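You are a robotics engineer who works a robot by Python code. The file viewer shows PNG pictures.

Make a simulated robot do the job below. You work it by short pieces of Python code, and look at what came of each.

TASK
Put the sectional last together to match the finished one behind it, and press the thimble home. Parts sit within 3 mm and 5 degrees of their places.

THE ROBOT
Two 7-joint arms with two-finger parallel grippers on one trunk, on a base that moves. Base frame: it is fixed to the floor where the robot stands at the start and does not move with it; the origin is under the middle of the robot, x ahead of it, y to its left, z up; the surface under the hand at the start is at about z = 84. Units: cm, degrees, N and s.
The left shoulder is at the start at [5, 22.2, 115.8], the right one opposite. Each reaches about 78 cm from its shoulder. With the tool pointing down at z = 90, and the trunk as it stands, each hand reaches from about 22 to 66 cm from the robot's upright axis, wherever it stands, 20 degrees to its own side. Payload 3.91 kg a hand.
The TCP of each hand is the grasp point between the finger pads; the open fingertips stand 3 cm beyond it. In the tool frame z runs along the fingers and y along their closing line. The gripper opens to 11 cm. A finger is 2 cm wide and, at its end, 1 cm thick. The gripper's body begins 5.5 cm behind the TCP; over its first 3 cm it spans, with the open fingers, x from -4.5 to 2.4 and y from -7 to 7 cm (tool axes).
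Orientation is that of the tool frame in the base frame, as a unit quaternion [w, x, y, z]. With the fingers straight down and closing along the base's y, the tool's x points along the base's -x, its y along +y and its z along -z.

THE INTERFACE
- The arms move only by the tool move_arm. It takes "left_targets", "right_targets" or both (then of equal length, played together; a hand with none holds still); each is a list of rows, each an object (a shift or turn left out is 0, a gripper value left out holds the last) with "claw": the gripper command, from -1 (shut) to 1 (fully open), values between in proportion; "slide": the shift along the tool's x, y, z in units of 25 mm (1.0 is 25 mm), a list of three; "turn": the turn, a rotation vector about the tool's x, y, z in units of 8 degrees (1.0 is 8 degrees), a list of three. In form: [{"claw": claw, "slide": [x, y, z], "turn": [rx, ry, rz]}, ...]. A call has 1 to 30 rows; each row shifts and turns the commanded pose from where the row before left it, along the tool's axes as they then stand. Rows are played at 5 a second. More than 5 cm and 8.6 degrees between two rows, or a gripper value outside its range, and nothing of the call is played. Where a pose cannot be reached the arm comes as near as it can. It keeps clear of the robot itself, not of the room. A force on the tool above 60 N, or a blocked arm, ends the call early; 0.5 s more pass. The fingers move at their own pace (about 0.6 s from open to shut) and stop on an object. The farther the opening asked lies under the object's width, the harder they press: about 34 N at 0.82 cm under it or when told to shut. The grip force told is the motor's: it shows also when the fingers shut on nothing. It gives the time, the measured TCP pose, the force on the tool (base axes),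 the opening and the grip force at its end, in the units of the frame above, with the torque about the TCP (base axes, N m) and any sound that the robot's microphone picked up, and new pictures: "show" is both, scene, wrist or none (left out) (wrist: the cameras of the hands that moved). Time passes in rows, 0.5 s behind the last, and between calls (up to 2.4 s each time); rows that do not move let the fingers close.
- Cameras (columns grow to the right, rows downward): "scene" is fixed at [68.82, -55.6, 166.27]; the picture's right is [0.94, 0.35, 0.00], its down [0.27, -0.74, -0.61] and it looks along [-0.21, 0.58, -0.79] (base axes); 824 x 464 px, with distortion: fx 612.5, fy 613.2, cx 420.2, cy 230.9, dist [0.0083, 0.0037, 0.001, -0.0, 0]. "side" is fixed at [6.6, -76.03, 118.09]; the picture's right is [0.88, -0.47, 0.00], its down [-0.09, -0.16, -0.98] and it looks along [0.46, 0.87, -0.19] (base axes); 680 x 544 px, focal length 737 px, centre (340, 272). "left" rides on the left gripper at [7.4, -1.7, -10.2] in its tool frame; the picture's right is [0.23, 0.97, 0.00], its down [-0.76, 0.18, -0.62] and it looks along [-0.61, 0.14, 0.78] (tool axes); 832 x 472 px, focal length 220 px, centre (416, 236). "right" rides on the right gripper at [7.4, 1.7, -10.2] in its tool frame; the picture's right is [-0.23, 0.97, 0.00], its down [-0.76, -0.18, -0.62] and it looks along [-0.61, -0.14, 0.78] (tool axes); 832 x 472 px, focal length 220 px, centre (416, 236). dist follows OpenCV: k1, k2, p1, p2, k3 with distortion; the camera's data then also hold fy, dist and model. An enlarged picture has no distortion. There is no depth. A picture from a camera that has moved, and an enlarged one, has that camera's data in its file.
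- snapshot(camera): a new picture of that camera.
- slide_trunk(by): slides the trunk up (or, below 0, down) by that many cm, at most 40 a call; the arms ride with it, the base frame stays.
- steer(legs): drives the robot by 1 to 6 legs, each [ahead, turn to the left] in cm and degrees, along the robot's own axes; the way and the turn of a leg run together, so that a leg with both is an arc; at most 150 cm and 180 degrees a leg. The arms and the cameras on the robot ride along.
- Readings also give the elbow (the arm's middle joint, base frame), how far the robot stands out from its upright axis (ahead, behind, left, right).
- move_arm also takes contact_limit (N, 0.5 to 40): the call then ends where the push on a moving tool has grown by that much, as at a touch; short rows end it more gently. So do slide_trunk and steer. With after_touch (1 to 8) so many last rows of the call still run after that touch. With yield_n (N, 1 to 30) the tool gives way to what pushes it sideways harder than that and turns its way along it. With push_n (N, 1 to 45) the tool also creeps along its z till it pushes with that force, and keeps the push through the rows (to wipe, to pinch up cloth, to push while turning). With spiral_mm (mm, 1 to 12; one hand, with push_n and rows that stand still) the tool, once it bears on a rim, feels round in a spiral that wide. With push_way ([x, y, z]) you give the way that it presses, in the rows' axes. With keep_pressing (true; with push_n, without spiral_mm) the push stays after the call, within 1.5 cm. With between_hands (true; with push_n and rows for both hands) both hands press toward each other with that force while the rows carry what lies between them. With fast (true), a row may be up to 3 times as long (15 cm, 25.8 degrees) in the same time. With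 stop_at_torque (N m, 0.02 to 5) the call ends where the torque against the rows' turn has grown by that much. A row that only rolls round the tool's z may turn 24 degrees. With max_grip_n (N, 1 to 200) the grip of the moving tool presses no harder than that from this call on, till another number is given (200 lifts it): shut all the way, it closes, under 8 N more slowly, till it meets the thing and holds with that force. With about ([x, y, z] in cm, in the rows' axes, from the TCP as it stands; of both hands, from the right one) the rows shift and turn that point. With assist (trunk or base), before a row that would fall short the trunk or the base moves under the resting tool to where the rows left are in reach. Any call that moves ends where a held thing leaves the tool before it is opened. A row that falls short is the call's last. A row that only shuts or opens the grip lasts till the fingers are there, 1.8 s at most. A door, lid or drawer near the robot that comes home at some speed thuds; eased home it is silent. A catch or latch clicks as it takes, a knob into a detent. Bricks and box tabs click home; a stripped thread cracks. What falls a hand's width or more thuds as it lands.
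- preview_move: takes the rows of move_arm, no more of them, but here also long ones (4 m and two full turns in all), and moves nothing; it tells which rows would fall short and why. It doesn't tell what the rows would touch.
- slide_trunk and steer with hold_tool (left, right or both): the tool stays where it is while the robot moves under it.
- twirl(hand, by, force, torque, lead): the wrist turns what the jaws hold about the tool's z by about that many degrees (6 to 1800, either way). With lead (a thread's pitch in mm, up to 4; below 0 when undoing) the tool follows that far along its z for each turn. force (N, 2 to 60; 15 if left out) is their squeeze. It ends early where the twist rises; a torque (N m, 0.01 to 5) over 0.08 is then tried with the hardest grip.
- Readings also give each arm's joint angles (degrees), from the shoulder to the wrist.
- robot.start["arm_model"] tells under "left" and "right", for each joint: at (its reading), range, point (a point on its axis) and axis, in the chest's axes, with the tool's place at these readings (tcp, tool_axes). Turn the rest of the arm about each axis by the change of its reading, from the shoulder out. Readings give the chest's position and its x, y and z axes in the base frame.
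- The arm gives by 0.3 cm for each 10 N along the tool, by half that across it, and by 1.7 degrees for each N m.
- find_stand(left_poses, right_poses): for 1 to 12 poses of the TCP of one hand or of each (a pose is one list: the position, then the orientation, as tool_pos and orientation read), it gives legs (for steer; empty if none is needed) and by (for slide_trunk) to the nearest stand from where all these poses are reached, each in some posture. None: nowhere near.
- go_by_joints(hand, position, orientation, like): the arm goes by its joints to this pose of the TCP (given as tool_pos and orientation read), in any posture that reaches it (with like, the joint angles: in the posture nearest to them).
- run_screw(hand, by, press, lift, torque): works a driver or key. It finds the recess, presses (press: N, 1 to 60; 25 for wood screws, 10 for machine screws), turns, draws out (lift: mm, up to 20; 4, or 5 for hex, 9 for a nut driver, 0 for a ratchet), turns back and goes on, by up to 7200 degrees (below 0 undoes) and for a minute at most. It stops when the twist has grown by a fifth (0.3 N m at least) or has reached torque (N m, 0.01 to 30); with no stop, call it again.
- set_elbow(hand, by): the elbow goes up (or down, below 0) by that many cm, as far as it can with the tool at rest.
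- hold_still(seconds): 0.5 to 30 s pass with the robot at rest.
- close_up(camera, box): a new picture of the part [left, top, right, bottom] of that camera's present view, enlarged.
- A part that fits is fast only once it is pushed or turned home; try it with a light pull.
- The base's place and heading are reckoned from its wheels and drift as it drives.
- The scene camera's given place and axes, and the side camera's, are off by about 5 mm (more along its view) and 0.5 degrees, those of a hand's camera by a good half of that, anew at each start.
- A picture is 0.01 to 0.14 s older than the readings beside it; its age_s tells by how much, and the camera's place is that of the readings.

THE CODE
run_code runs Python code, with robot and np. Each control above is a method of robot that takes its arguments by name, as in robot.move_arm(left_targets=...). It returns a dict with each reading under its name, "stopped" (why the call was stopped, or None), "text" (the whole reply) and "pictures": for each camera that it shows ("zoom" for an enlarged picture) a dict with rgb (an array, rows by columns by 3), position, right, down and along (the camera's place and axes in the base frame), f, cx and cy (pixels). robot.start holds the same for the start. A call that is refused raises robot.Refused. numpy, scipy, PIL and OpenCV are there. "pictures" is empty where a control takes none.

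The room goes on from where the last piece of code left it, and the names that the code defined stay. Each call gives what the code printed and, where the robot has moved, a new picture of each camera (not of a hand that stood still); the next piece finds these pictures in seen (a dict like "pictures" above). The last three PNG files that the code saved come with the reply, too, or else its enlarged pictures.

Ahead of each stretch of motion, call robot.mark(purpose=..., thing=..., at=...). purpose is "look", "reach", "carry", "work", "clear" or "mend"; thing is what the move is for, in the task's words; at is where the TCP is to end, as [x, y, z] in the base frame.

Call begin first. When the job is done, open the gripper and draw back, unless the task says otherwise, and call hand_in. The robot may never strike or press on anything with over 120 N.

Request:
begin()

```text
The code runs in /workdir/runs/start0.
time: 0.0
left_tool_pos: [39.34, 8.77, 111.13]
left_orientation: [0.0, -0.001, 1.0, 0.0]
left_ft_force: [0.4, -0.2, -0.3]
left_torque: [-0.02, 0.02, -0.01]
left_gripper_width: 11.01
left_finger_force: 0.0
left_joint angles: [108.8, 30.5, -85.2, 103.0, -70.8, 100.0, -105.1]
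left_elbow: [30.21, 35.67, 124.67]
right_tool_pos: [38.58, -25.4, 111.09]
right_orientation: [0.0, -0.001, 1.0, 0.0]
right_ft_force: [1.0, 0.1, -0.2]
right_torque: [0.0, -0.02, 0.02]
right_gripper_width: 11.0
right_finger_force: 0.0
right_joint angles: [-24.2, 135.6, 33.8, 110.9, -51.0, 77.3, -140.5]
right_elbow: [15.62, -42.18, 135.19]
trunk travel left (down, up): [-40.0, 8.2]
robot x, y, heading: [0.19, -0.05, 0.0]
stands out: [43.9, 29.3, 41.4, 49.7]
chest position: [-0.06, -0.04, 115.74]
chest axes: [[1.0, 0.0, 0.0], [0.0, 1.0, 0.0], [0.0, 0.0, 1.0]]
at 0 s; pictures: scene, right, left, side
```

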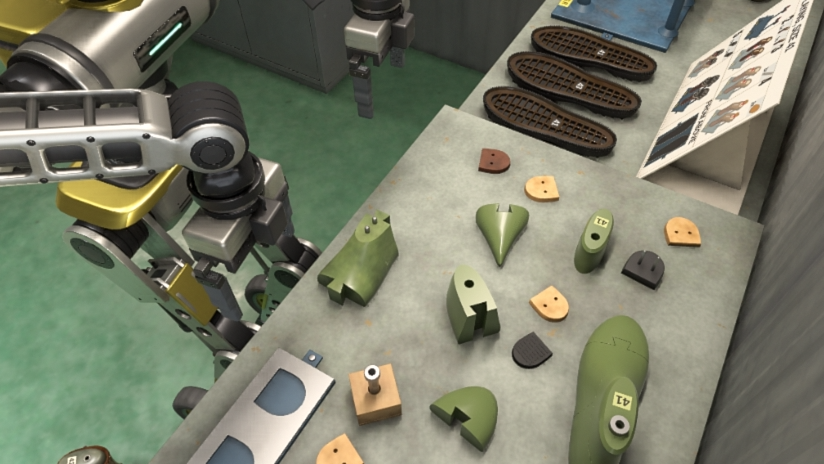

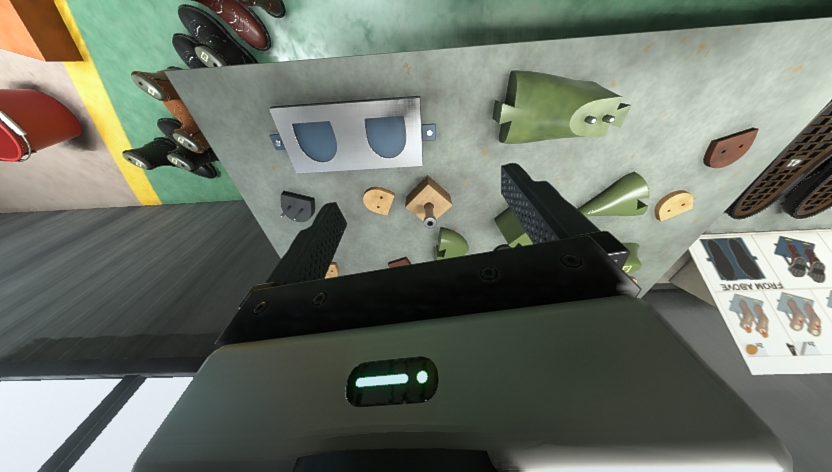

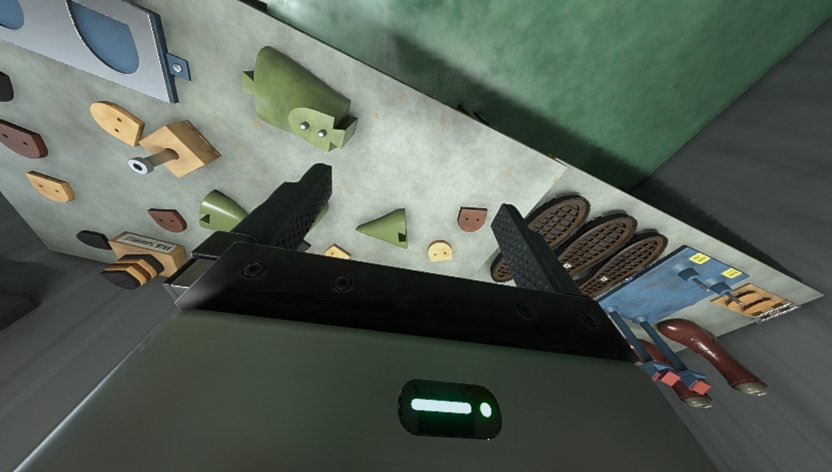

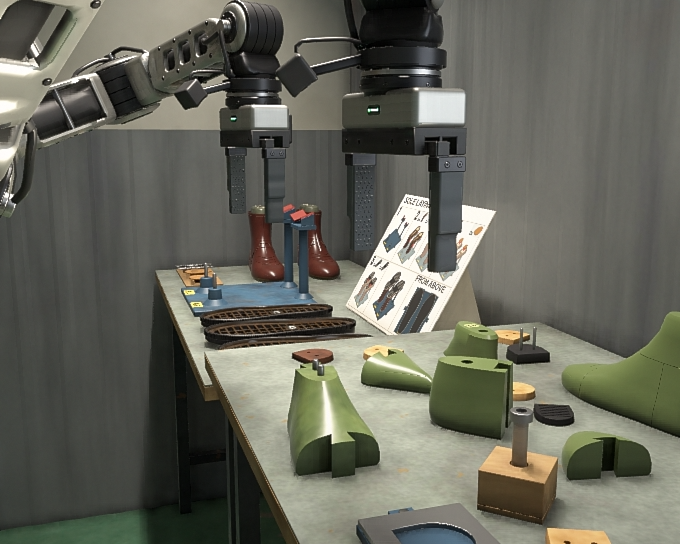

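```python
from PIL import Image
import cv2
print(robot.start.keys())
def sv(p,name):
    Image.fromarray(np.asarray(p['rgb']).astype(np.uint8)).save(name)
Z={}
def cu(cam,box,name):
    r=robot.close_up(camera=cam,box=box); p=r['pictures']['zoom']; Z[name]=p; sv(p,name+'.png'); 
    print(name,{k:v for k,v in p.items() if k!='rgb'},p['rgb'].shape); return p
cu('scene',[300,180,540,360],'a1')
cu('scene',[440,170,680,350],'a2')
cu('scene',[440,290,680,464],'a3')
for k,p in robot.start['pictures'].items(): print(k,{a:v for a,v in p.items() if a!='rgb'})
```

```text
dict_keys(['stopped', 'text', 'time', 'left_tool_pos', 'left_orientation', 'left_ft_force', 'left_torque', 'left_gripper_width', 'left_finger_force', 'left_joint angles', 'left_elbow', 'right_tool_pos', 'right_orientation', 'right_ft_force', 'right_torque', 'right_gripper_width', 'right_finger_force', 'right_joint angles', 'right_elbow', 'trunk travel left (down, up)', 'robot x, y, heading', 'stands out', 'chest position', 'chest axes', 'pictures', 'arm_model'])
a1 {'position': array([ 68.82, -55.6 , 166.27]), 'right': array([0.9381, 0.3465, 0.    ]), 'down': array([ 0.2734, -0.7401, -0.6145]), 'along': array([-0.2129,  0.5764, -0.789 ]), 'f': 1568.0, 'cx': 412.5, 'cy': 130.0, 'age_s': 0.025} (460, 824, 3)
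a2 {'position': array([ 68.82, -55.6 , 166.27]), 'right': array([0.9381, 0.3465, 0.    ]), 'down': array([ 0.2734, -0.7401, -0.6145]), 'along': array([-0.2129,  0.5764, -0.789 ]), 'f': 1567.3, 'cx': 54.6, 'cy': 155.7, 'age_s': 0.025} (460, 824, 3)
a3 {'position': array([ 68.82, -55.6 , 166.27]), 'right': array([0.9381, 0.3465, 0.    ]), 'down': array([ 0.2734, -0.7401, -0.6145]), 'along': array([-0.2129,  0.5764, -0.789 ]), 'f': 1624.0, 'cx': 41.9, 'cy': -156.0, 'age_s': 0.025} (460, 824, 3)
scene {'position': array([ 68.82, -55.6 , 166.27]), 'right': array([0.9381, 0.3465, 0.    ]), 'down': array([ 0.2734, -0.7401, -0.6145]), 'along': array([-0.2129,  0.5764, -0.789 ]), 'f': 612.5, 'cx': 420.2, 'cy': 230.9, 'fy': 613.2, 'dist': array([ 0.0083,  0.0037,  0.001 , -0.    ,  0.    ]), 'model': 'radial', 'age_s': 0.025}
right {'position': array([ 31.17, -23.77, 121.57]), 'right': array([0.2286, 0.9735, 0.0013]), 'down': array([ 0.7605, -0.1793,  0.6241]), 'along': array([ 0.6078, -0.1416, -0.7813]), 'f': 219.8, 'cx': 416.0, 'cy': 236.0, 'age_s': 0.046}
left {'position': array([ 32.1 ,   7.16, 121.39]), 'right': array([-2.278e-01,  9.737e-01,  2.000e-04]), 'down': array([0.7617, 0.178 , 0.6231]), 'along': array([ 0.6067,  0.142 , -0.7822]), 'f': 219.8, 'cx': 416.0, 'cy': 236.0, 'age_s': 0.036}
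side {'position': array([  6.6 , -76.03, 118.09]), 'right': array([ 0.8849, -0.4658,  0.    ]), 'down': array([-0.0866, -0.1645, -0.9826]), 'along': array([ 0.4577,  0.8694, -0.1859]), 'f': 737.0, 'cx': 340.0, 'cy': 272.0, 'age_s': 0.033}
at 0 s; pictures: a1.png, a2.png, a3.png
```

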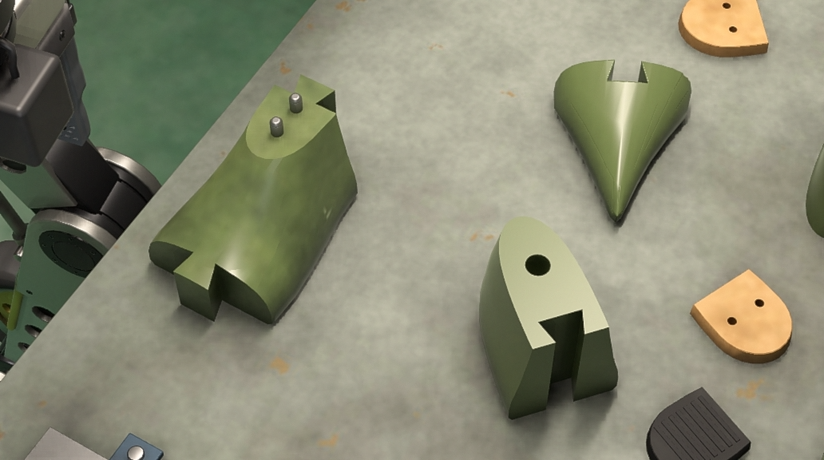

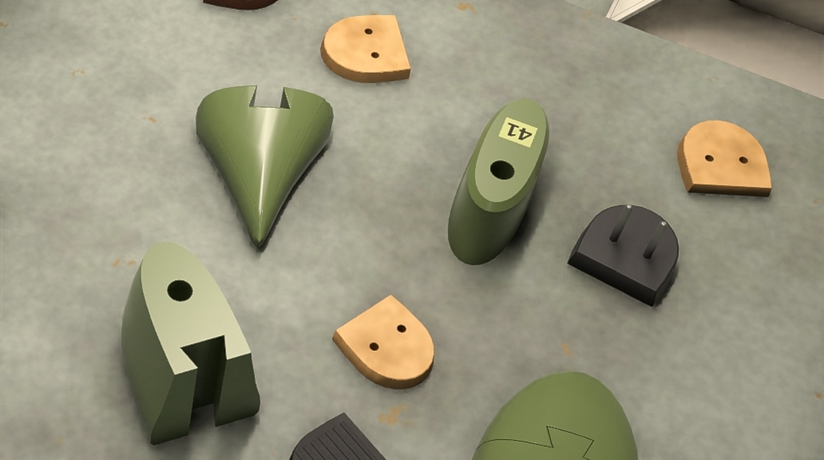

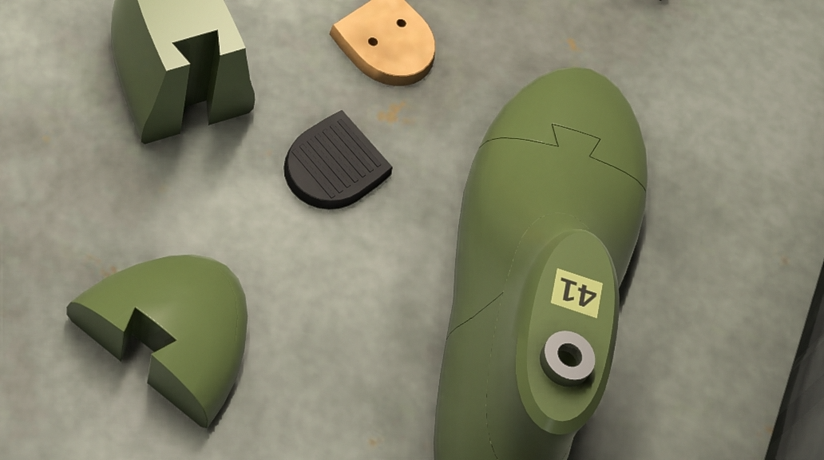

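```python
cu('side',[270,330,450,490],'b1')
cu('side',[410,300,600,450],'b2')
cu('side',[470,290,680,530],'b3')
```

```text
b1 {'position': array([  6.6 , -76.03, 118.09]), 'right': array([ 0.8849, -0.4658,  0.    ]), 'down': array([-0.0866, -0.1645, -0.9826]), 'along': array([ 0.4577,  0.8694, -0.1859]), 'f': 2505.9, 'cx': 272.0, 'cy': -197.2, 'age_s': 0.033} (544, 680, 3)
b2 {'position': array([  6.6 , -76.03, 118.09]), 'right': array([ 0.8849, -0.4658,  0.    ]), 'down': array([-0.0866, -0.1645, -0.9826]), 'along': array([ 0.4577,  0.8694, -0.1859]), 'f': 2637.7, 'cx': -250.5, 'cy': -96.6, 'age_s': 0.033} (544, 680, 3)
b3 {'position': array([  6.6 , -76.03, 118.09]), 'right': array([ 0.8849, -0.4658,  0.    ]), 'down': array([-0.0866, -0.1645, -0.9826]), 'along': array([ 0.4577,  0.8694, -0.1859]), 'f': 1670.6, 'cx': -90.7, 'cy': -40.8, 'age_s': 0.033} (544, 680, 3)
at 0 s; pictures: b1.png, b2.png, b3.png
```

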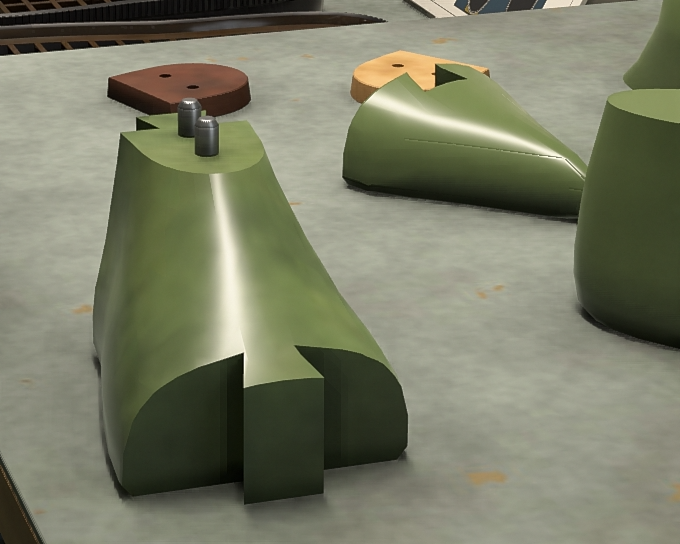

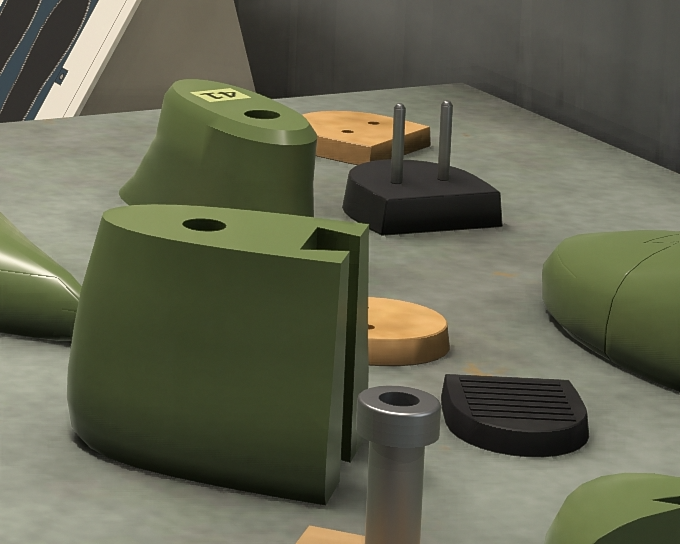

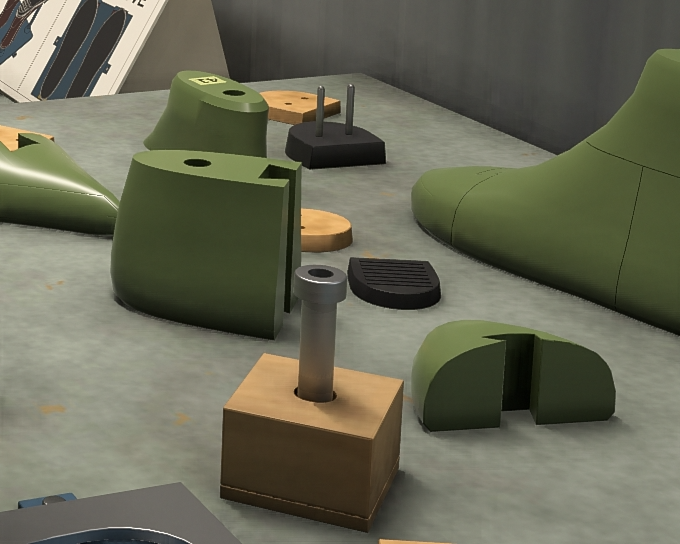

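```python
cu('right',[480,50,650,160],'c1')
cu('left',[230,35,380,165],'c2')
cu('right',[380,160,560,280],'c3')
```

```text
c1 {'position': array([ 31.17, -23.77, 121.57]), 'right': array([0.2286, 0.9735, 0.0013]), 'down': array([ 0.7605, -0.1793,  0.6241]), 'along': array([ 0.6078, -0.1416, -0.7813]), 'f': 943.4, 'cx': -223.3, 'cy': 798.1, 'age_s': 0.046} (472, 832, 3)
c2 {'position': array([ 32.1 ,   7.16, 121.39]), 'right': array([-2.278e-01,  9.737e-01,  2.000e-04]), 'down': array([0.7617, 0.178 , 0.6231]), 'along': array([ 0.6067,  0.142 , -0.7822]), 'f': 798.2, 'cx': 819.0, 'cy': 729.8, 'age_s': 0.036} (472, 832, 3)
c3 {'position': array([ 31.17, -23.77, 121.57]), 'right': array([0.2286, 0.9735, 0.0013]), 'down': array([ 0.7605, -0.1793,  0.6241]), 'along': array([ 0.6078, -0.1416, -0.7813]), 'f': 864.7, 'cx': 203.6, 'cy': 298.9, 'age_s': 0.046} (472, 832, 3)
at 0 s; pictures: c1.png, c2.png, c3.png
```

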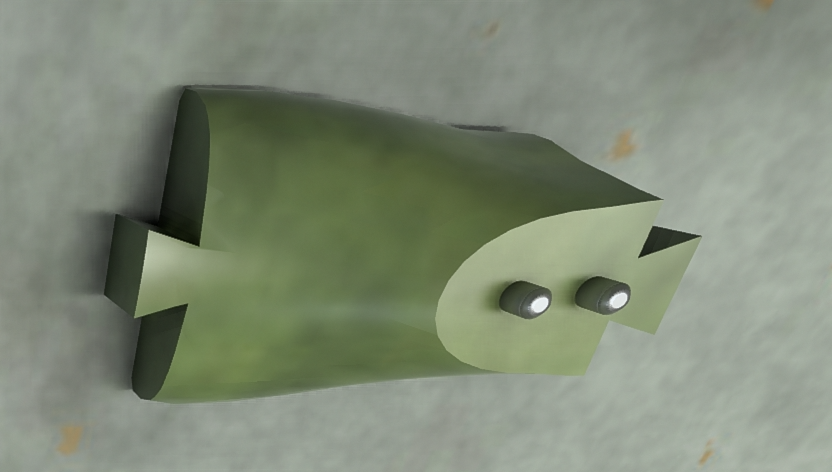

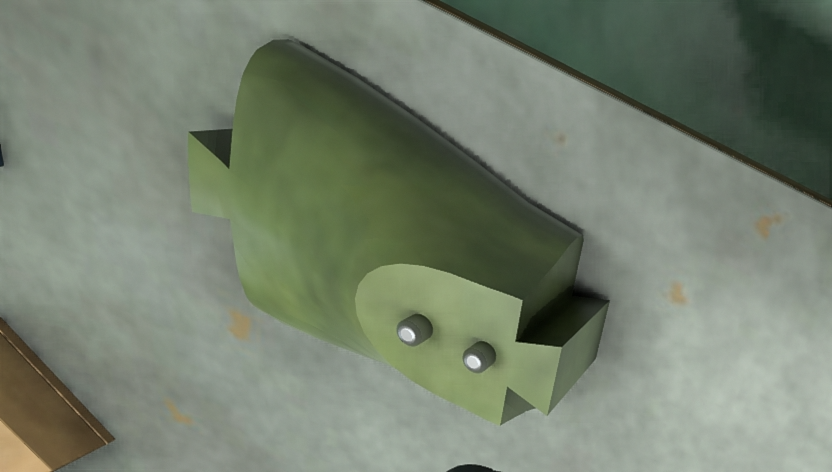

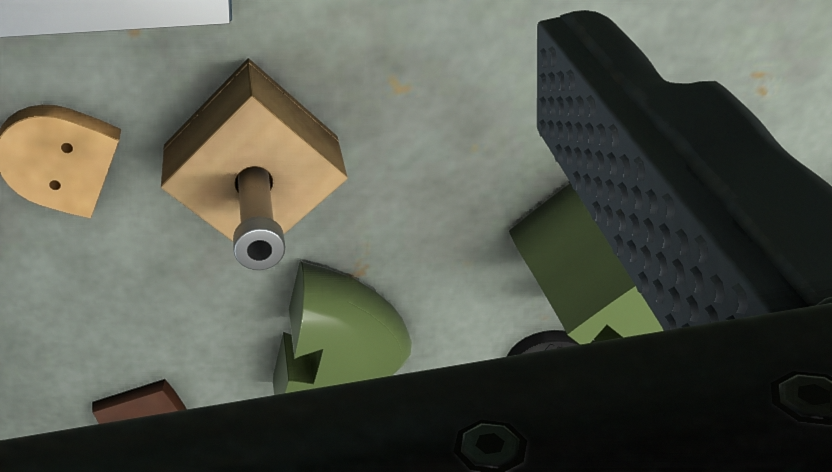

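```python
def ray(p,u,v):
    x=(u-p['cx'])/p['f']; y=(v-p['cy'])/p.get('fy',p['f'])
    if 'dist' in p:
        pt=cv2.undistortPoints(np.array([[[x,y]]],float),np.eye(3),np.array(p['dist'],float))[0,0]; x,y=pt
    d=p['along']+x*p['right']+y*p['down']; return np.array(p['position'],float),d/np.linalg.norm(d)
def onz(p,u,v,z):
    o,d=ray(p,u,v); return o+d*(z-o[2])/d[2]
def proj(p,X):
    d=np.asarray(X,float)-p['position']; z=d@p['along']
    return np.stack([p['cx']+p['f']*(d@p['right'])/z,p['cy']+p['f']*(d@p['down'])/z],-1)
def tri(obs):
    A=np.zeros((3,3));b=np.zeros(3);rs=[]
    for p,u,v in obs:
        o,d=ray(p,u,v);M=np.eye(3)-np.outer(d,d);A+=M;b+=M@o;rs.append((o,M))
    X=np.linalg.solve(A,b); return X,[round(float(np.linalg.norm(M@(X-o))),3) for o,M in rs]
np.set_printoptions(precision=3,suppress=True)
cu('scene',[330,200,420,260],'s_bt')
cu('scene',[305,245,395,315],'s_bf')
cu('scene',[430,260,520,345],'s_h')
```

```text
s_bt {'position': array([ 68.82, -55.6 , 166.27]), 'right': array([0.938, 0.346, 0.   ]), 'down': array([ 0.273, -0.74 , -0.615]), 'along': array([-0.213,  0.576, -0.789]), 'f': 4704.1, 'cx': 759.0, 'cy': 236.7, 'age_s': 0.025} (460, 824, 3)
s_bf {'position': array([ 68.82, -55.6 , 166.27]), 'right': array([0.938, 0.346, 0.   ]), 'down': array([ 0.273, -0.74 , -0.615]), 'along': array([-0.213,  0.576, -0.789]), 'f': 4028.9, 'cx': 873.7, 'cy': -92.4, 'age_s': 0.025} (460, 824, 3)
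s_h {'position': array([ 68.82, -55.6 , 166.27]), 'right': array([0.938, 0.346, 0.   ]), 'down': array([ 0.273, -0.74 , -0.615]), 'along': array([-0.213,  0.576, -0.789]), 'f': 3320.0, 'cx': 115.0, 'cy': -157.6, 'age_s': 0.025} (460, 824, 3)
at 0 s; pictures: s_bt.png, s_bf.png, s_h.png
```

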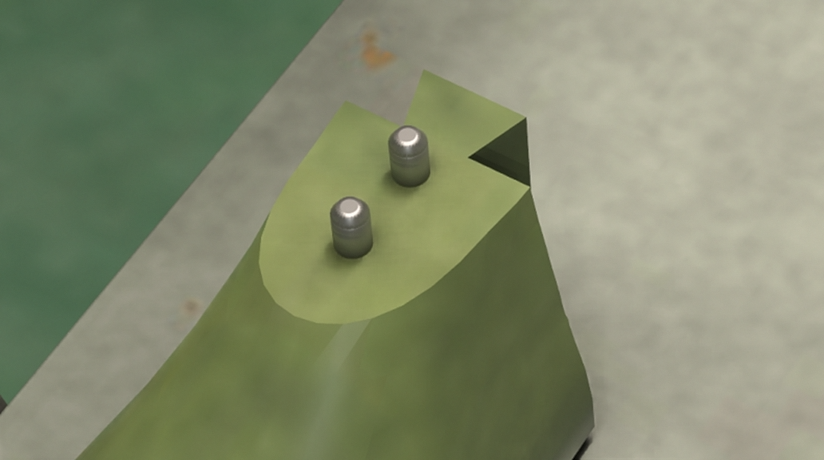

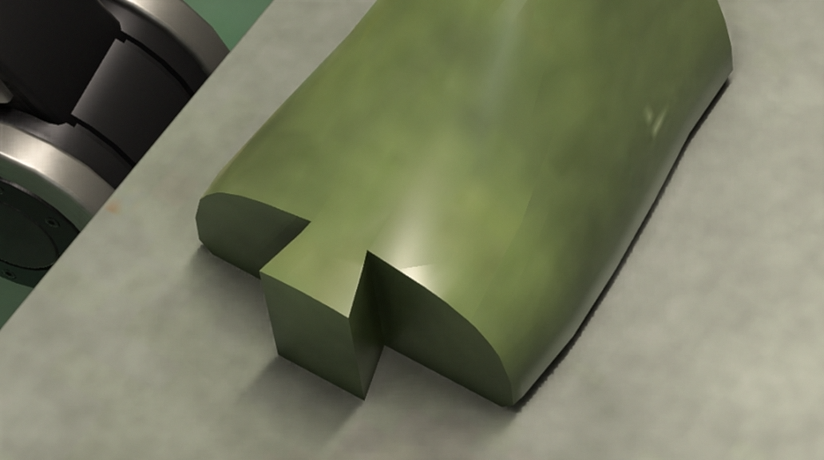

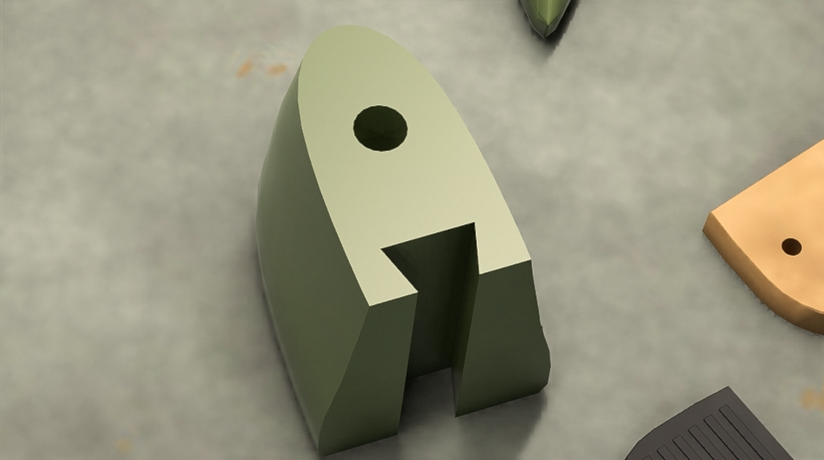

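```python
cu('scene',[420,378,510,456],'s_t')
cu('scene',[555,200,635,280],'s_c')
cu('scene',[335,355,415,430],'s_th')
```

```text
s_t {'position': array([ 68.82, -55.6 , 166.27]), 'right': array([0.938, 0.346, 0.   ]), 'down': array([ 0.273, -0.74 , -0.615]), 'along': array([-0.213,  0.576, -0.789]), 'f': 3626.9, 'cx': 146.9, 'cy': -868.7, 'age_s': 0.025} (460, 824, 3)
s_c {'position': array([ 68.82, -55.6 , 166.27]), 'right': array([0.938, 0.346, 0.   ]), 'down': array([ 0.273, -0.74 , -0.615]), 'along': array([-0.213,  0.576, -0.789]), 'f': 3526.8, 'cx': -593.7, 'cy': 178.0, 'age_s': 0.025} (460, 824, 3)
s_th {'position': array([ 68.82, -55.6 , 166.27]), 'right': array([0.938, 0.346, 0.   ]), 'down': array([ 0.273, -0.74 , -0.615]), 'along': array([-0.213,  0.576, -0.789]), 'f': 3773.6, 'cx': 690.1, 'cy': -763.1, 'age_s': 0.025} (460, 824, 3)
at 0 s; pictures: s_t.png, s_c.png, s_th.png
```

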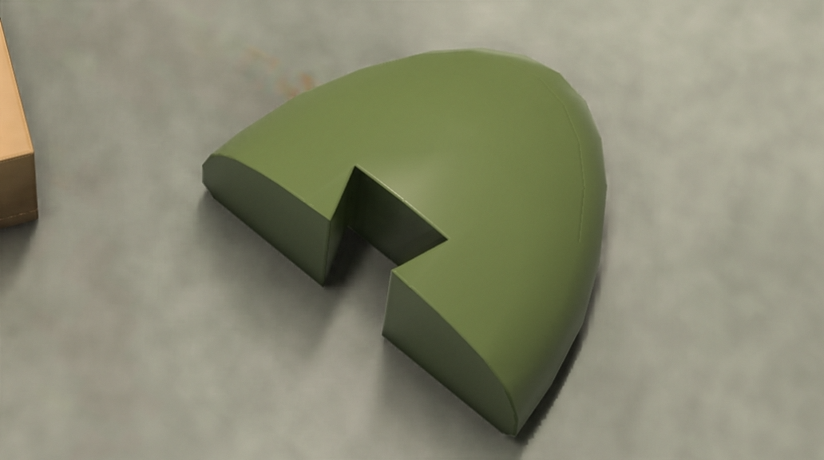

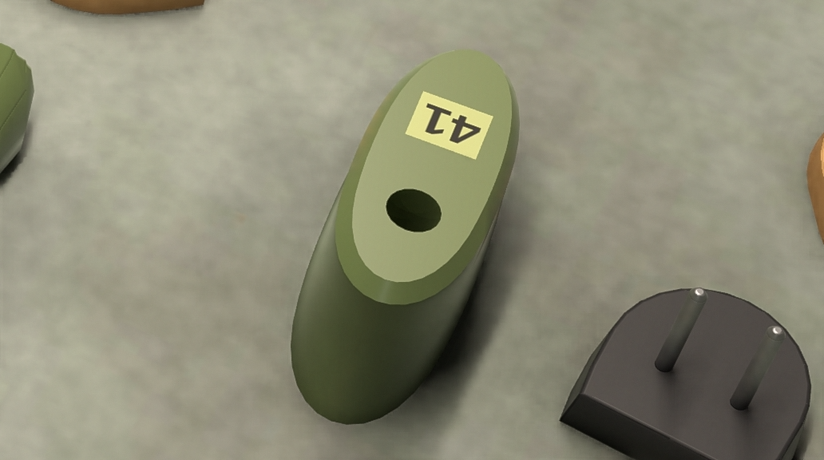

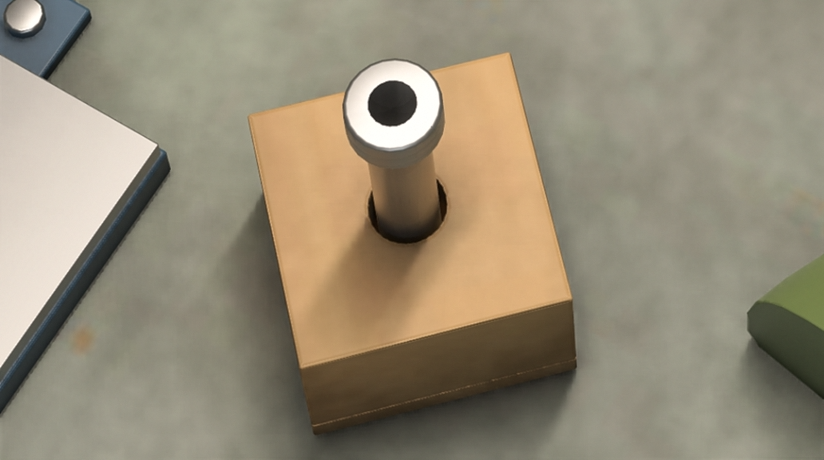

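```python
cu('side',[550,410,665,500],'d_t')
cu('side',[420,310,535,400],'d_c')
cu('side',[460,395,580,530],'d_th')
```

```text
d_t {'position': array([  6.6 , -76.03, 118.09]), 'right': array([ 0.885, -0.466,  0.   ]), 'down': array([-0.087, -0.165, -0.983]), 'along': array([ 0.458,  0.869, -0.186]), 'f': 4358.0, 'cx': -1241.7, 'cy': -810.1, 'age_s': 0.033} (544, 680, 3)
d_c {'position': array([  6.6 , -76.03, 118.09]), 'right': array([ 0.885, -0.466,  0.   ]), 'down': array([-0.087, -0.165, -0.983]), 'along': array([ 0.458,  0.869, -0.186]), 'f': 4358.0, 'cx': -473.0, 'cy': -218.8, 'age_s': 0.033} (544, 680, 3)
d_th {'position': array([  6.6 , -76.03, 118.09]), 'right': array([ 0.885, -0.466,  0.   ]), 'down': array([-0.087, -0.165, -0.983]), 'along': array([ 0.458,  0.869, -0.186]), 'f': 2969.9, 'cx': -385.3, 'cy': -495.6, 'age_s': 0.033} (544, 680, 3)
at 0 s; pictures: d_t.png, d_c.png, d_th.png
```

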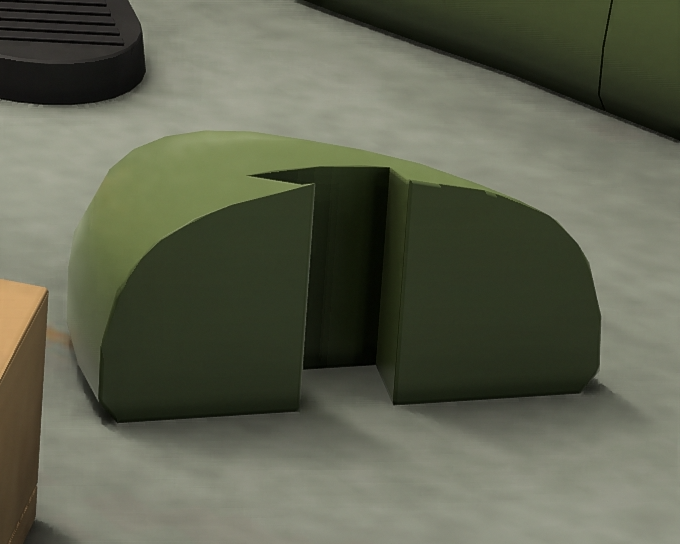

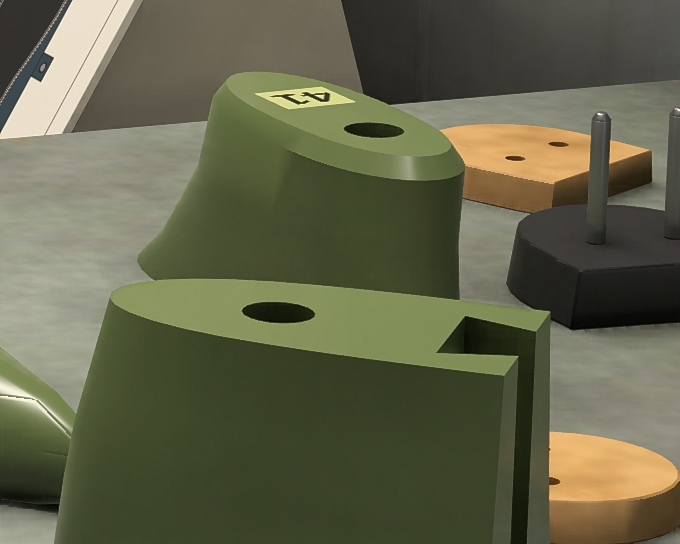

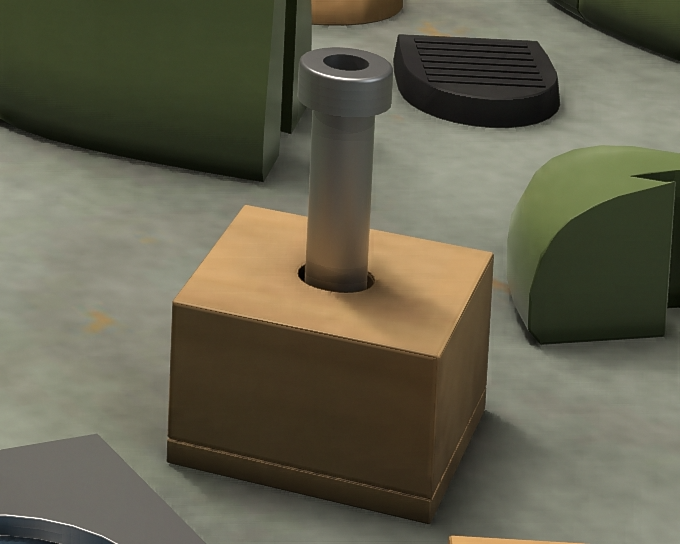

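```python
cu('side',[270,345,384,436],'d_bt')
cu('side',[415,345,540,445],'d_h')
cu('scene',[560,370,680,464],'s_m')
```

```text
d_bt {'position': array([  6.6 , -76.03, 118.09]), 'right': array([ 0.885, -0.466,  0.   ]), 'down': array([-0.087, -0.165, -0.983]), 'along': array([ 0.458,  0.869, -0.186]), 'f': 4396.2, 'cx': 417.5, 'cy': -434.8, 'age_s': 0.033} (544, 680, 3)
d_h {'position': array([  6.6 , -76.03, 118.09]), 'right': array([ 0.885, -0.466,  0.   ]), 'down': array([-0.087, -0.165, -0.983]), 'along': array([ 0.458,  0.869, -0.186]), 'f': 4009.4, 'cx': -408.0, 'cy': -397.1, 'age_s': 0.033} (544, 680, 3)
s_m {'position': array([ 68.82, -55.6 , 166.27]), 'right': array([0.938, 0.346, 0.   ]), 'down': array([ 0.273, -0.74 , -0.615]), 'along': array([-0.213,  0.576, -0.789]), 'f': 3007.7, 'cx': -566.6, 'cy': -680.0, 'age_s': 0.025} (460, 824, 3)
at 0 s; pictures: d_bt.png, d_h.png, s_m.png
```

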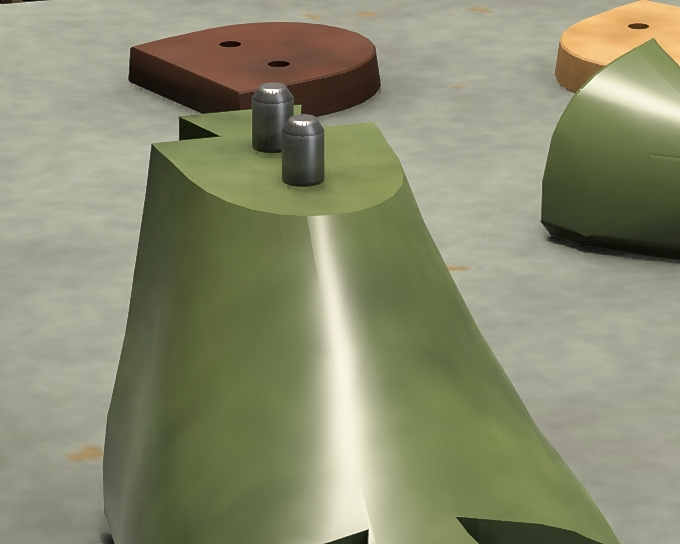

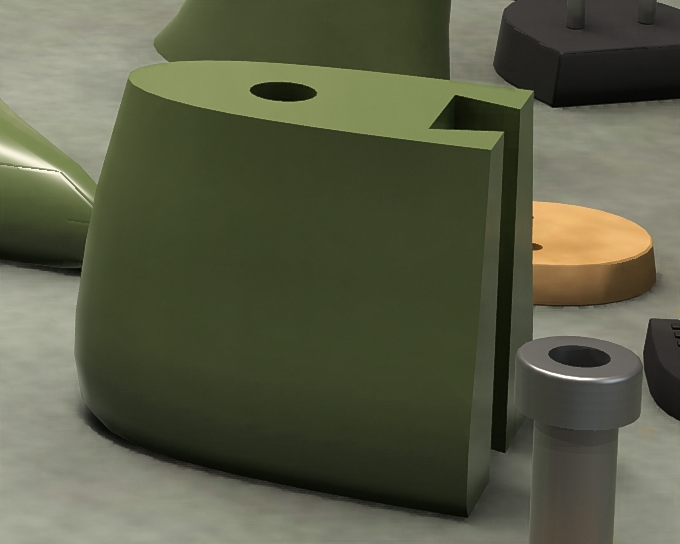

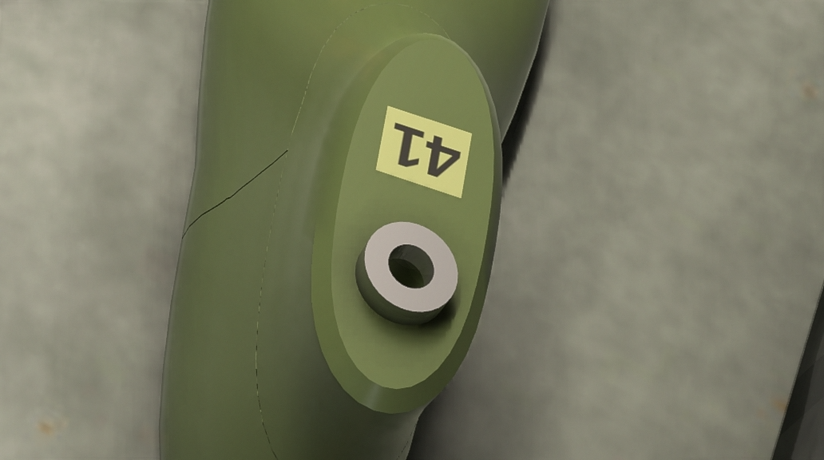

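```python
from scipy.optimize import least_squares
from scipy.spatial.transform import Rotation as Rot
camof={'s':'scene','a':'scene','d':'side','b':'side'}
CAM={n:camof.get(n[0]) for n in Z}; CAM.update(c1='right',c3='right',c2='left')
OB={
'P1':dict(s_bt=(349.5,207),d_bt=(303,117),c1=(540,304),c2=(406,335)),
'P2':dict(s_bt=(407.5,135.5),d_bt=(272,86),c1=(618,298),c2=(473,362)),
'A':dict(s_bt=(346,100),d_bt=(152,144),c1=(662,199),c2=(522,299)),
'B':dict(s_bt=(529,186),d_bt=(377,123),c1=(585,376),c2=(500,425)),
'C':dict(s_bt=(423,70),d_bt=(179.5,117),c1=(701,236),c2=(561,347)),
'D':dict(s_bt=(526,117.5),d_bt=(301,105),c1=(655,334),c2=(548,414)),
'E':dict(d_bt=(220,137),c1=(638,258),c2=(516,341)),
'F':dict(s_bt=(469,157),c1=(608,321),c2=(507,387)),
'G':dict(s_bf=(260.5,272),b1=(244,388),c1=(148,231),c2=(188.5,132)),
'H':dict(s_bf=(349,318),b1=(324,377),c1=(135,318),c2=(191,211)),
'I':dict(s_bf=(311,221),b1=(243,353),c1=(200,246),c2=(230,168)),
'J':dict(s_bf=(368,250),b1=(294,345),c1=(188,304)),
'Gb':dict(s_bf=(279,355),b1=(244,504),c1=(116,213)),
'Hb':dict(s_bf=(365,400),b1=(323,493),c1=(104,294)),
'H1':dict(s_h=(369.5,306),d_h=(491,150),c3=(567,334)),
'H2':dict(s_h=(417.5,292.5),d_h=(503.5,132)),
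'H3':dict(s_h=(381,249),d_h=(429,128),c3=(608,324)),
'H4':dict(s_h=(474.5,222),d_h=(455,96)),
'H5':dict(s_h=(479.5,274),d_h=(521,108)),
'H6':dict(s_h=(531,260),d_h=(533,91)),
'Hh':dict(s_h=(380.5,128),d_h=(283.5,91.5)),
'H7':dict(s_h=(322,455),d_h=(468,517),c3=(510,232)),
'T1':dict(s_t=(329,220),d_t=(314,184),c3=(294,358)),
'T2':dict(s_t=(356,166),d_t=(247,176),c3=(322,350)),
'T3':dict(s_t=(448,239),d_t=(389,167),c3=(314,383)),
'T4':dict(s_t=(392,271),d_t=(409,181)),
'T1b':dict(s_t=(325,286),d_t=(299,411),c3=(284,333)),
'T4b':dict(s_t=(383,335),d_t=(394,404)),
'Ch':dict(s_c=(413.5,210),d_c=(374,130)),
'L1':dict(s_c=(423,92),d_c=(254,94)),
'L2':dict(s_c=(493,116),d_c=(322,86)),
'L3':dict(s_c=(476,159),d_c=(356,101)),
'L4':dict(s_c=(405,134),d_c=(286,109)),
'Th':dict(s_th=(392.5,103),d_th=(346,62),c3=(259,250)),
'K1':dict(s_th=(249,117),d_th=(174,303),c3=(252,95)),
'K2':dict(s_th=(510,53),d_th=(245,206),c3=(347,178)),
'K3':dict(s_th=(571,299),d_th=(493,253)),
'K4':dict(s_th=(301,367),d_th=(440,357),c3=(162,186)),
}
for k,o in OB.items():
    print(k,*tri([(Z[n],*uv) for n,uv in o.items()]))
```

```text
P1 [41.375 -4.562 92.798] [0.46, 0.476, 0.045, 0.171]
P2 [41.737 -2.466 92.76 ] [0.473, 0.476, 0.025, 0.16]
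A [39.757 -1.193 91.563] [0.499, 0.504, 0.067, 0.198]
B [44.183 -1.987 91.575] [0.519, 0.566, 0.112, 0.196]
C [40.951  0.117 91.565] [0.491, 0.507, 0.082, 0.176]
D [43.402 -0.289 91.544] [0.477, 0.512, 0.102, 0.203]
E [41.236 -1.487 91.334] [0.255, 0.247, 0.221]
F [42.575 -1.693 91.934] [0.228, 0.238, 0.125]
G [ 38.183 -13.45   87.42 ] [0.463, 0.48, 0.093, 0.216]
H [ 40.63  -13.894  87.453] [0.46, 0.503, 0.098, 0.235]
I [ 38.865 -12.026  87.872] [0.473, 0.501, 0.105, 0.227]
J [ 40.548 -12.253  87.856] [0.503, 0.452, 0.059]
Gb [ 38.248 -13.342  83.634] [0.495, 0.457, 0.044]
Hb [ 40.705 -13.786  83.634] [0.516, 0.472, 0.05]
H1 [ 60.36  -13.409  91.516] [0.529, 0.515, 0.033]
H2 [ 61.388 -12.569  91.481] [0.516, 0.516]
H3 [ 60.143 -11.654  91.524] [0.509, 0.526, 0.049]
H4 [ 62.175 -10.028  91.454] [0.533, 0.533]
H5 [ 62.742 -11.525  91.518] [0.53, 0.53]
H6 [ 63.866 -10.624  91.474] [0.52, 0.52]
Hh [59.003 -8.105 91.491] [0.528, 0.528]
H7 [ 59.708 -13.913  83.769] [0.578, 0.578, 0.147]
T1 [ 62.368 -26.144  87.823] [0.54, 0.533, 0.032]
T2 [ 62.503 -24.601  87.382] [0.555, 0.522, 0.075]
T3 [ 64.949 -25.44   87.324] [0.535, 0.548, 0.022]
T4 [ 64.009 -26.714  87.729] [0.524, 0.524]
T1b [ 62.608 -26.412  84.309] [0.694, 0.821, 0.791]
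T4b [ 64.019 -26.704  83.634] [0.552, 0.552]
Ch [74.713  8.528 89.308] [0.598, 0.598]
L1 [74.204 12.793 89.312] [0.591, 0.591]
L2 [76.2   12.551 89.347] [0.61, 0.61]
L3 [76.006 10.874 89.348] [0.591, 0.591]
L4 [73.992 11.137 89.312] [0.566, 0.566]
Th [ 51.462 -26.164  92.964] [0.495, 0.476, 0.027]
K1 [ 47.313 -25.398  87.614] [0.499, 0.492, 0.013]
K2 [ 52.212 -21.986  87.651] [0.523, 0.495, 0.038]
K3 [ 55.597 -26.884  87.661] [0.52, 0.52]
K4 [ 50.742 -30.276  87.643] [0.52, 0.533, 0.019]
at 0 s; pictures: none, as the robot has not moved
```

```python
import copy
def adj(p,c,cam):
    # c: 6 params, shift (cm) and rotvec (rad), in the camera's own axes
    R=np.stack([p['right'],p['down'],p['along']],1)
    U,_,Vt=np.linalg.svd(R);R=U@Vt
    R2=R@Rot.from_rotvec(c[3:6]).as_matrix()
    q=dict(p);q['position']=p['position']+R@c[:3];q['right'],q['down'],q['along']=R2.T;return q
cams=['scene','side','left','right']
def BA(OB,extra=None,verbose=True):
    keys=list(OB)
    X0=np.array([tri([(Z[n],*uv) for n,uv in OB[k].items()])[0] for k in keys])
    sig=np.array([[.4,.4,.7]+[np.radians(.4)]*3]*2+[[.2,.2,.3]+[np.radians(.25)]*3]*2)
    def f(v):
        C=v[:24].reshape(4,6);X=v[24:].reshape(-1,3);r=[(C/sig).ravel()]
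        P={n:adj(Z[n],C[cams.index(CAM[n])],None) for n in set(n for k in keys for n in OB[k])}
        for i,k in enumerate(keys):
            for n,uv in OB[k].items(): r.append((proj(P[n],X[i])-uv)/1.0)
        if extra: r.append(extra(dict(zip(keys,X))))
        return np.concatenate(r)
    s=least_squares(f,np.r_[np.zeros(24),X0.ravel()],loss='soft_l1',f_scale=2,x_scale='jac')
    C=s.x[:24].reshape(4,6);X=dict(zip(keys,s.x[24:].reshape(-1,3)))
    if verbose:
        for c,n in zip(C,cams): print(n,c[:3],np.degrees(c[3:]))
        for k in keys: print(k,X[k],{n:round(float(np.linalg.norm(proj(adj(Z[n],C[cams.index(CAM[n])],None),X[k])-uv)),1) for n,uv in OB[k].items()})
    return dict(zip(cams,C)),X
OB['T1b'].pop('c3')
def extra(X):
    top=np.array([X[k][2] for k in ['A','B','C','D','H1','H2','H3','H4','H5','H6','Hh']])
    bot=np.array([X[k][2] for k in ['Gb','Hb','H7','T1b','T4b']])
    return np.r_[(top-top.mean())/.03,(bot-bot.mean())/.03]
CC,X=BA(OB,extra)
import json
am=robot.start['arm_model']
print(am.keys())
for h in ['left','right']:
    print(h,am[h])
```

```text
scene [-0.027  0.062 -0.309] [-0.31   0.039  0.082]
side [-0.26   0.075  0.163] [ 0.207 -0.071 -0.007]
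left [-0.034 -0.022  0.095] [-0.15   0.028 -0.166]
right [ 0.029  0.056 -0.066] [ 0.126 -0.248 -0.194]
P1 [41.353 -4.645 92.757] {'s_bt': 0.8, 'd_bt': 0.7, 'c1': 0.8, 'c2': 0.7}
P2 [41.717 -2.552 92.726] {'s_bt': 0.6, 'd_bt': 0.9, 'c1': 1.9, 'c2': 0.7}
A [39.738 -1.286 91.521] {'s_bt': 1.2, 'd_bt': 0.3, 'c1': 0.6, 'c2': 0.6}
B [44.157 -2.071 91.529] {'s_bt': 2.1, 'd_bt': 3.2, 'c1': 1.6, 'c2': 0.3}
C [40.924  0.025 91.522] {'s_bt': 0.5, 'd_bt': 0.4, 'c1': 0.4, 'c2': 0.4}
D [43.38  -0.386 91.513] {'s_bt': 0.7, 'd_bt': 0.4, 'c1': 0.8, 'c2': 0.9}
E [41.106 -1.488 91.514] {'d_bt': 0.5, 'c1': 0.8, 'c2': 0.3}
F [42.699 -1.805 91.55 ] {'s_bt': 0.5, 'c1': 0.8, 'c2': 0.5}
G [ 38.176 -13.56   87.383] {'s_bf': 0.3, 'b1': 0.9, 'c1': 0.6, 'c2': 0.4}
H [ 40.623 -14.001  87.416] {'s_bf': 0.7, 'b1': 0.3, 'c1': 0.8, 'c2': 0.5}
I [ 38.854 -12.135  87.837] {'s_bf': 0.2, 'b1': 0.2, 'c1': 0.7, 'c2': 0.4}
J [ 40.45  -12.445  87.896] {'s_bf': 0.1, 'b1': 0.6, 'c1': 0.6}
Gb [ 38.155 -13.554  83.697] {'s_bf': 0.8, 'b1': 0.6, 'c1': 0.7}
Hb [ 40.609 -13.99   83.696] {'s_bf': 0.4, 'b1': 0.2, 'c1': 0.5}
H1 [ 60.274 -13.538  91.518] {'s_h': 0.3, 'd_h': 0.1, 'c3': 0.6}
H2 [ 61.313 -12.715  91.515] {'s_h': 0.4, 'd_h': 0.3}
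H3 [ 60.052 -11.802  91.525] {'s_h': 0.5, 'd_h': 0.4, 'c3': 0.9}
H4 [ 62.1   -10.184  91.5  ] {'s_h': 0.2, 'd_h': 0.6}
H5 [ 62.676 -11.66   91.537] {'s_h': 0.3, 'd_h': 0.4}
H6 [ 63.795 -10.767  91.513] {'s_h': 0.6, 'd_h': 0.4}
Hh [58.926 -8.262 91.52 ] {'s_h': 0.3, 'd_h': 0.2}
H7 [ 59.603 -14.064  83.729] {'s_h': 1.5, 'd_h': 0.6, 'c3': 2.3}
T1 [ 62.295 -26.276  87.845] {'s_t': 0.1, 'd_t': 0.0, 'c3': 0.3}
T2 [ 62.428 -24.703  87.368] {'s_t': 0.3, 'd_t': 0.5, 'c3': 1.6}
T3 [ 64.881 -25.59   87.373] {'s_t': 0.1, 'd_t': 0.3, 'c3': 1.3}
T4 [ 63.949 -26.846  87.78 ] {'s_t': 0.9, 'd_t': 0.6}
T1b [ 62.355 -26.235  83.681] {'s_t': 0.4, 'd_t': 0.5}
T4b [ 63.965 -26.851  83.7  ] {'s_t': 0.2, 'd_t': 0.2}
Ch [74.657  8.366 89.365] {'s_c': 0.4, 'd_c': 0.3}
L1 [74.145 12.621 89.372] {'s_c': 0.2, 'd_c': 0.1}
L2 [76.143 12.382 89.409] {'s_c': 0.4, 'd_c': 0.4}
L3 [75.95  10.709 89.409] {'s_c': 0.2, 'd_c': 0.1}
L4 [73.933 10.97  89.373] {'s_c': 1.0, 'd_c': 0.9}
Th [ 51.369 -26.294  92.974] {'s_th': 0.2, 'd_th': 0.3, 'c3': 0.6}
K1 [ 47.221 -25.565  87.656] {'s_th': 0.1, 'd_th': 0.3, 'c3': 0.6}
K2 [ 52.121 -22.131  87.673] {'s_th': 0.2, 'd_th': 0.2, 'c3': 0.6}
K3 [ 55.518 -27.04   87.708] {'s_th': 0.1, 'd_th': 0.1}
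K4 [ 50.653 -30.446  87.698] {'s_th': 0.8, 'd_th': 1.4, 'c3': 1.1}
dict_keys(['left', 'right'])
left {'at': [108.76, 30.5, -85.18, 102.95, -70.77, 99.98, -105.08], 'range': [[-66.0, 170.0], [-23.0, 147.0], [-147.0, 147.0], [2.0, 144.0], [-164.0, 164.0], [-115.0, 115.0], [-172.0, 172.0]], 'point': [[5.0, 15.78, 0.0], [5.0, 22.22, 0.0], [12.28, 26.75, 2.47], [30.18, 35.61, 8.73], [34.35, 27.45, 10.98], [39.39, 8.84, 14.39], [39.39, 8.84, 8.89]], 'axis': [[0.0, -1.0, 0.0], [-0.3217, 0.0, 0.9469], [-0.8159, -0.5075, -0.2772], [0.3609, -0.0723, -0.9298], [-0.2574, 0.9505, -0.1738], [0.9652, 0.2614, 0.0001], [-0.0002, 0.0005, 1.0]], 'slides': [False, False, False, False, False, False, False], 'tcp': [39.39, 8.83, -4.61], 'tool_axes': [[-1.0, -0.0012, -0.0002], [-0.0012, 1.0, -0.0005], [0.0002, -0.0005, -1.0]]}
right {'at': [-24.21, 135.58, 33.79, 110.87, -51.02, 77.32, -140.49], 'range': [[-66.0, 170.0], [-23.0, 147.0], [-147.0, 147.0], [2.0, 144.0], [-164.0, 164.0], [-115.0, 115.0], [-172.0, 172.0]], 'point': [[5.0, -15.78, 0.0], [5.0, -22.22, 0.0], [7.62, -28.47, 5.82], [15.55, -42.26, 19.42], [23.69, -37.56, 18.63], [38.44, -25.41, 14.34], [38.44, -25.41, 8.84]], 'axis': [[0.0, -1.0, 0.0], [-0.912, 0.0, 0.4101], [0.293, -0.6999, 0.6514], [-0.2686, 0.5936, 0.7586], [0.7531, 0.6205, -0.2189], [-0.6359, 0.7718, 0.0002], [0.0003, 0.0005, -1.0]], 'slides': [False, False, False, False, False, False, False], 'tcp': [38.45, -25.4, -4.66], 'tool_axes': [[-1.0, 0.0005, -0.0003], [0.0005, 1.0, 0.0005], [0.0003, 0.0005, -1.0]]}
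at 0 s; pictures: none, as the robot has not moved
```

```python
S0=robot.start['pictures']
sc=adj(S0['scene'],CC['scene'],None)
ZT=83.7
for uv in [(445,104),(250,345),(150,463),(763,226),(300,280)]: print(uv,onz(sc,*uv,ZT))
for uv in [(186,412),(225,372),(262,305)]: print('floor',uv,onz(sc,*uv,5))
def Rz(az):  # fingers down, tool x at azimuth az
    a=np.radians(az);x=np.array([np.cos(a),np.sin(a),0]);z=np.array([0,0,-1.]);return np.stack([x,np.cross(z,x),z],1)
def quat(R):
    q=Rot.from_matrix(R).as_quat();return [q[3],*q[:3]]
def pose(p,az): return [float(v) for v in [*p,*quat(Rz(az))]]
L=[pose([60.5,-10.3,90],-51.5),pose([42.3,0.8,99],-100),pose([42.3,0.8,90],-100),pose([75,11,88],-97),pose([42,0,96],80)]
Rr=[pose([64,-25,87],-109),pose([39.3,-13.6,87],80),pose([51.4,-26.3,94],90),pose([42.8,3.3,108],90)]
r=robot.find_stand(left_poses=L,right_poses=Rr);print(r['text'] if r else r)
cu('scene',[40,150,340,464],'e1')
cu('side',[0,250,330,544],'e2')
```

```text
(445, 104) [40.375 36.209 83.7  ]
(250, 345) [ 30.437 -24.866  83.7  ]
(150, 463) [ 26.735 -44.423  83.7  ]
(763, 226) [101.544  25.252  83.7  ]
(300, 280) [ 32.163 -11.989  83.7  ]
floor (186, 412) [-12.265 -18.914   5.   ]
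floor (225, 372) [-8.49  -5.227  5.   ]
floor (262, 305) [-9.457 17.623  5.   ]
legs: [[0.0, -26.6], [16.77, 0.0], [0.0, 26.6]]
by: -10.0
e1 {'position': array([ 68.82, -55.6 , 166.27]), 'right': array([0.938, 0.346, 0.   ]), 'down': array([ 0.273, -0.74 , -0.615]), 'along': array([-0.213,  0.576, -0.789]), 'f': 899.6, 'cx': 618.2, 'cy': 118.6, 'age_s': 0.025} (460, 824, 3)
e2 {'position': array([  6.6 , -76.03, 118.09]), 'right': array([ 0.885, -0.466,  0.   ]), 'down': array([-0.087, -0.165, -0.983]), 'along': array([ 0.458,  0.869, -0.186]), 'f': 1363.7, 'cx': 629.1, 'cy': 40.7, 'age_s': 0.033} (544, 680, 3)
at 0 s; pictures: scene, side, e1.png, e2.png
```

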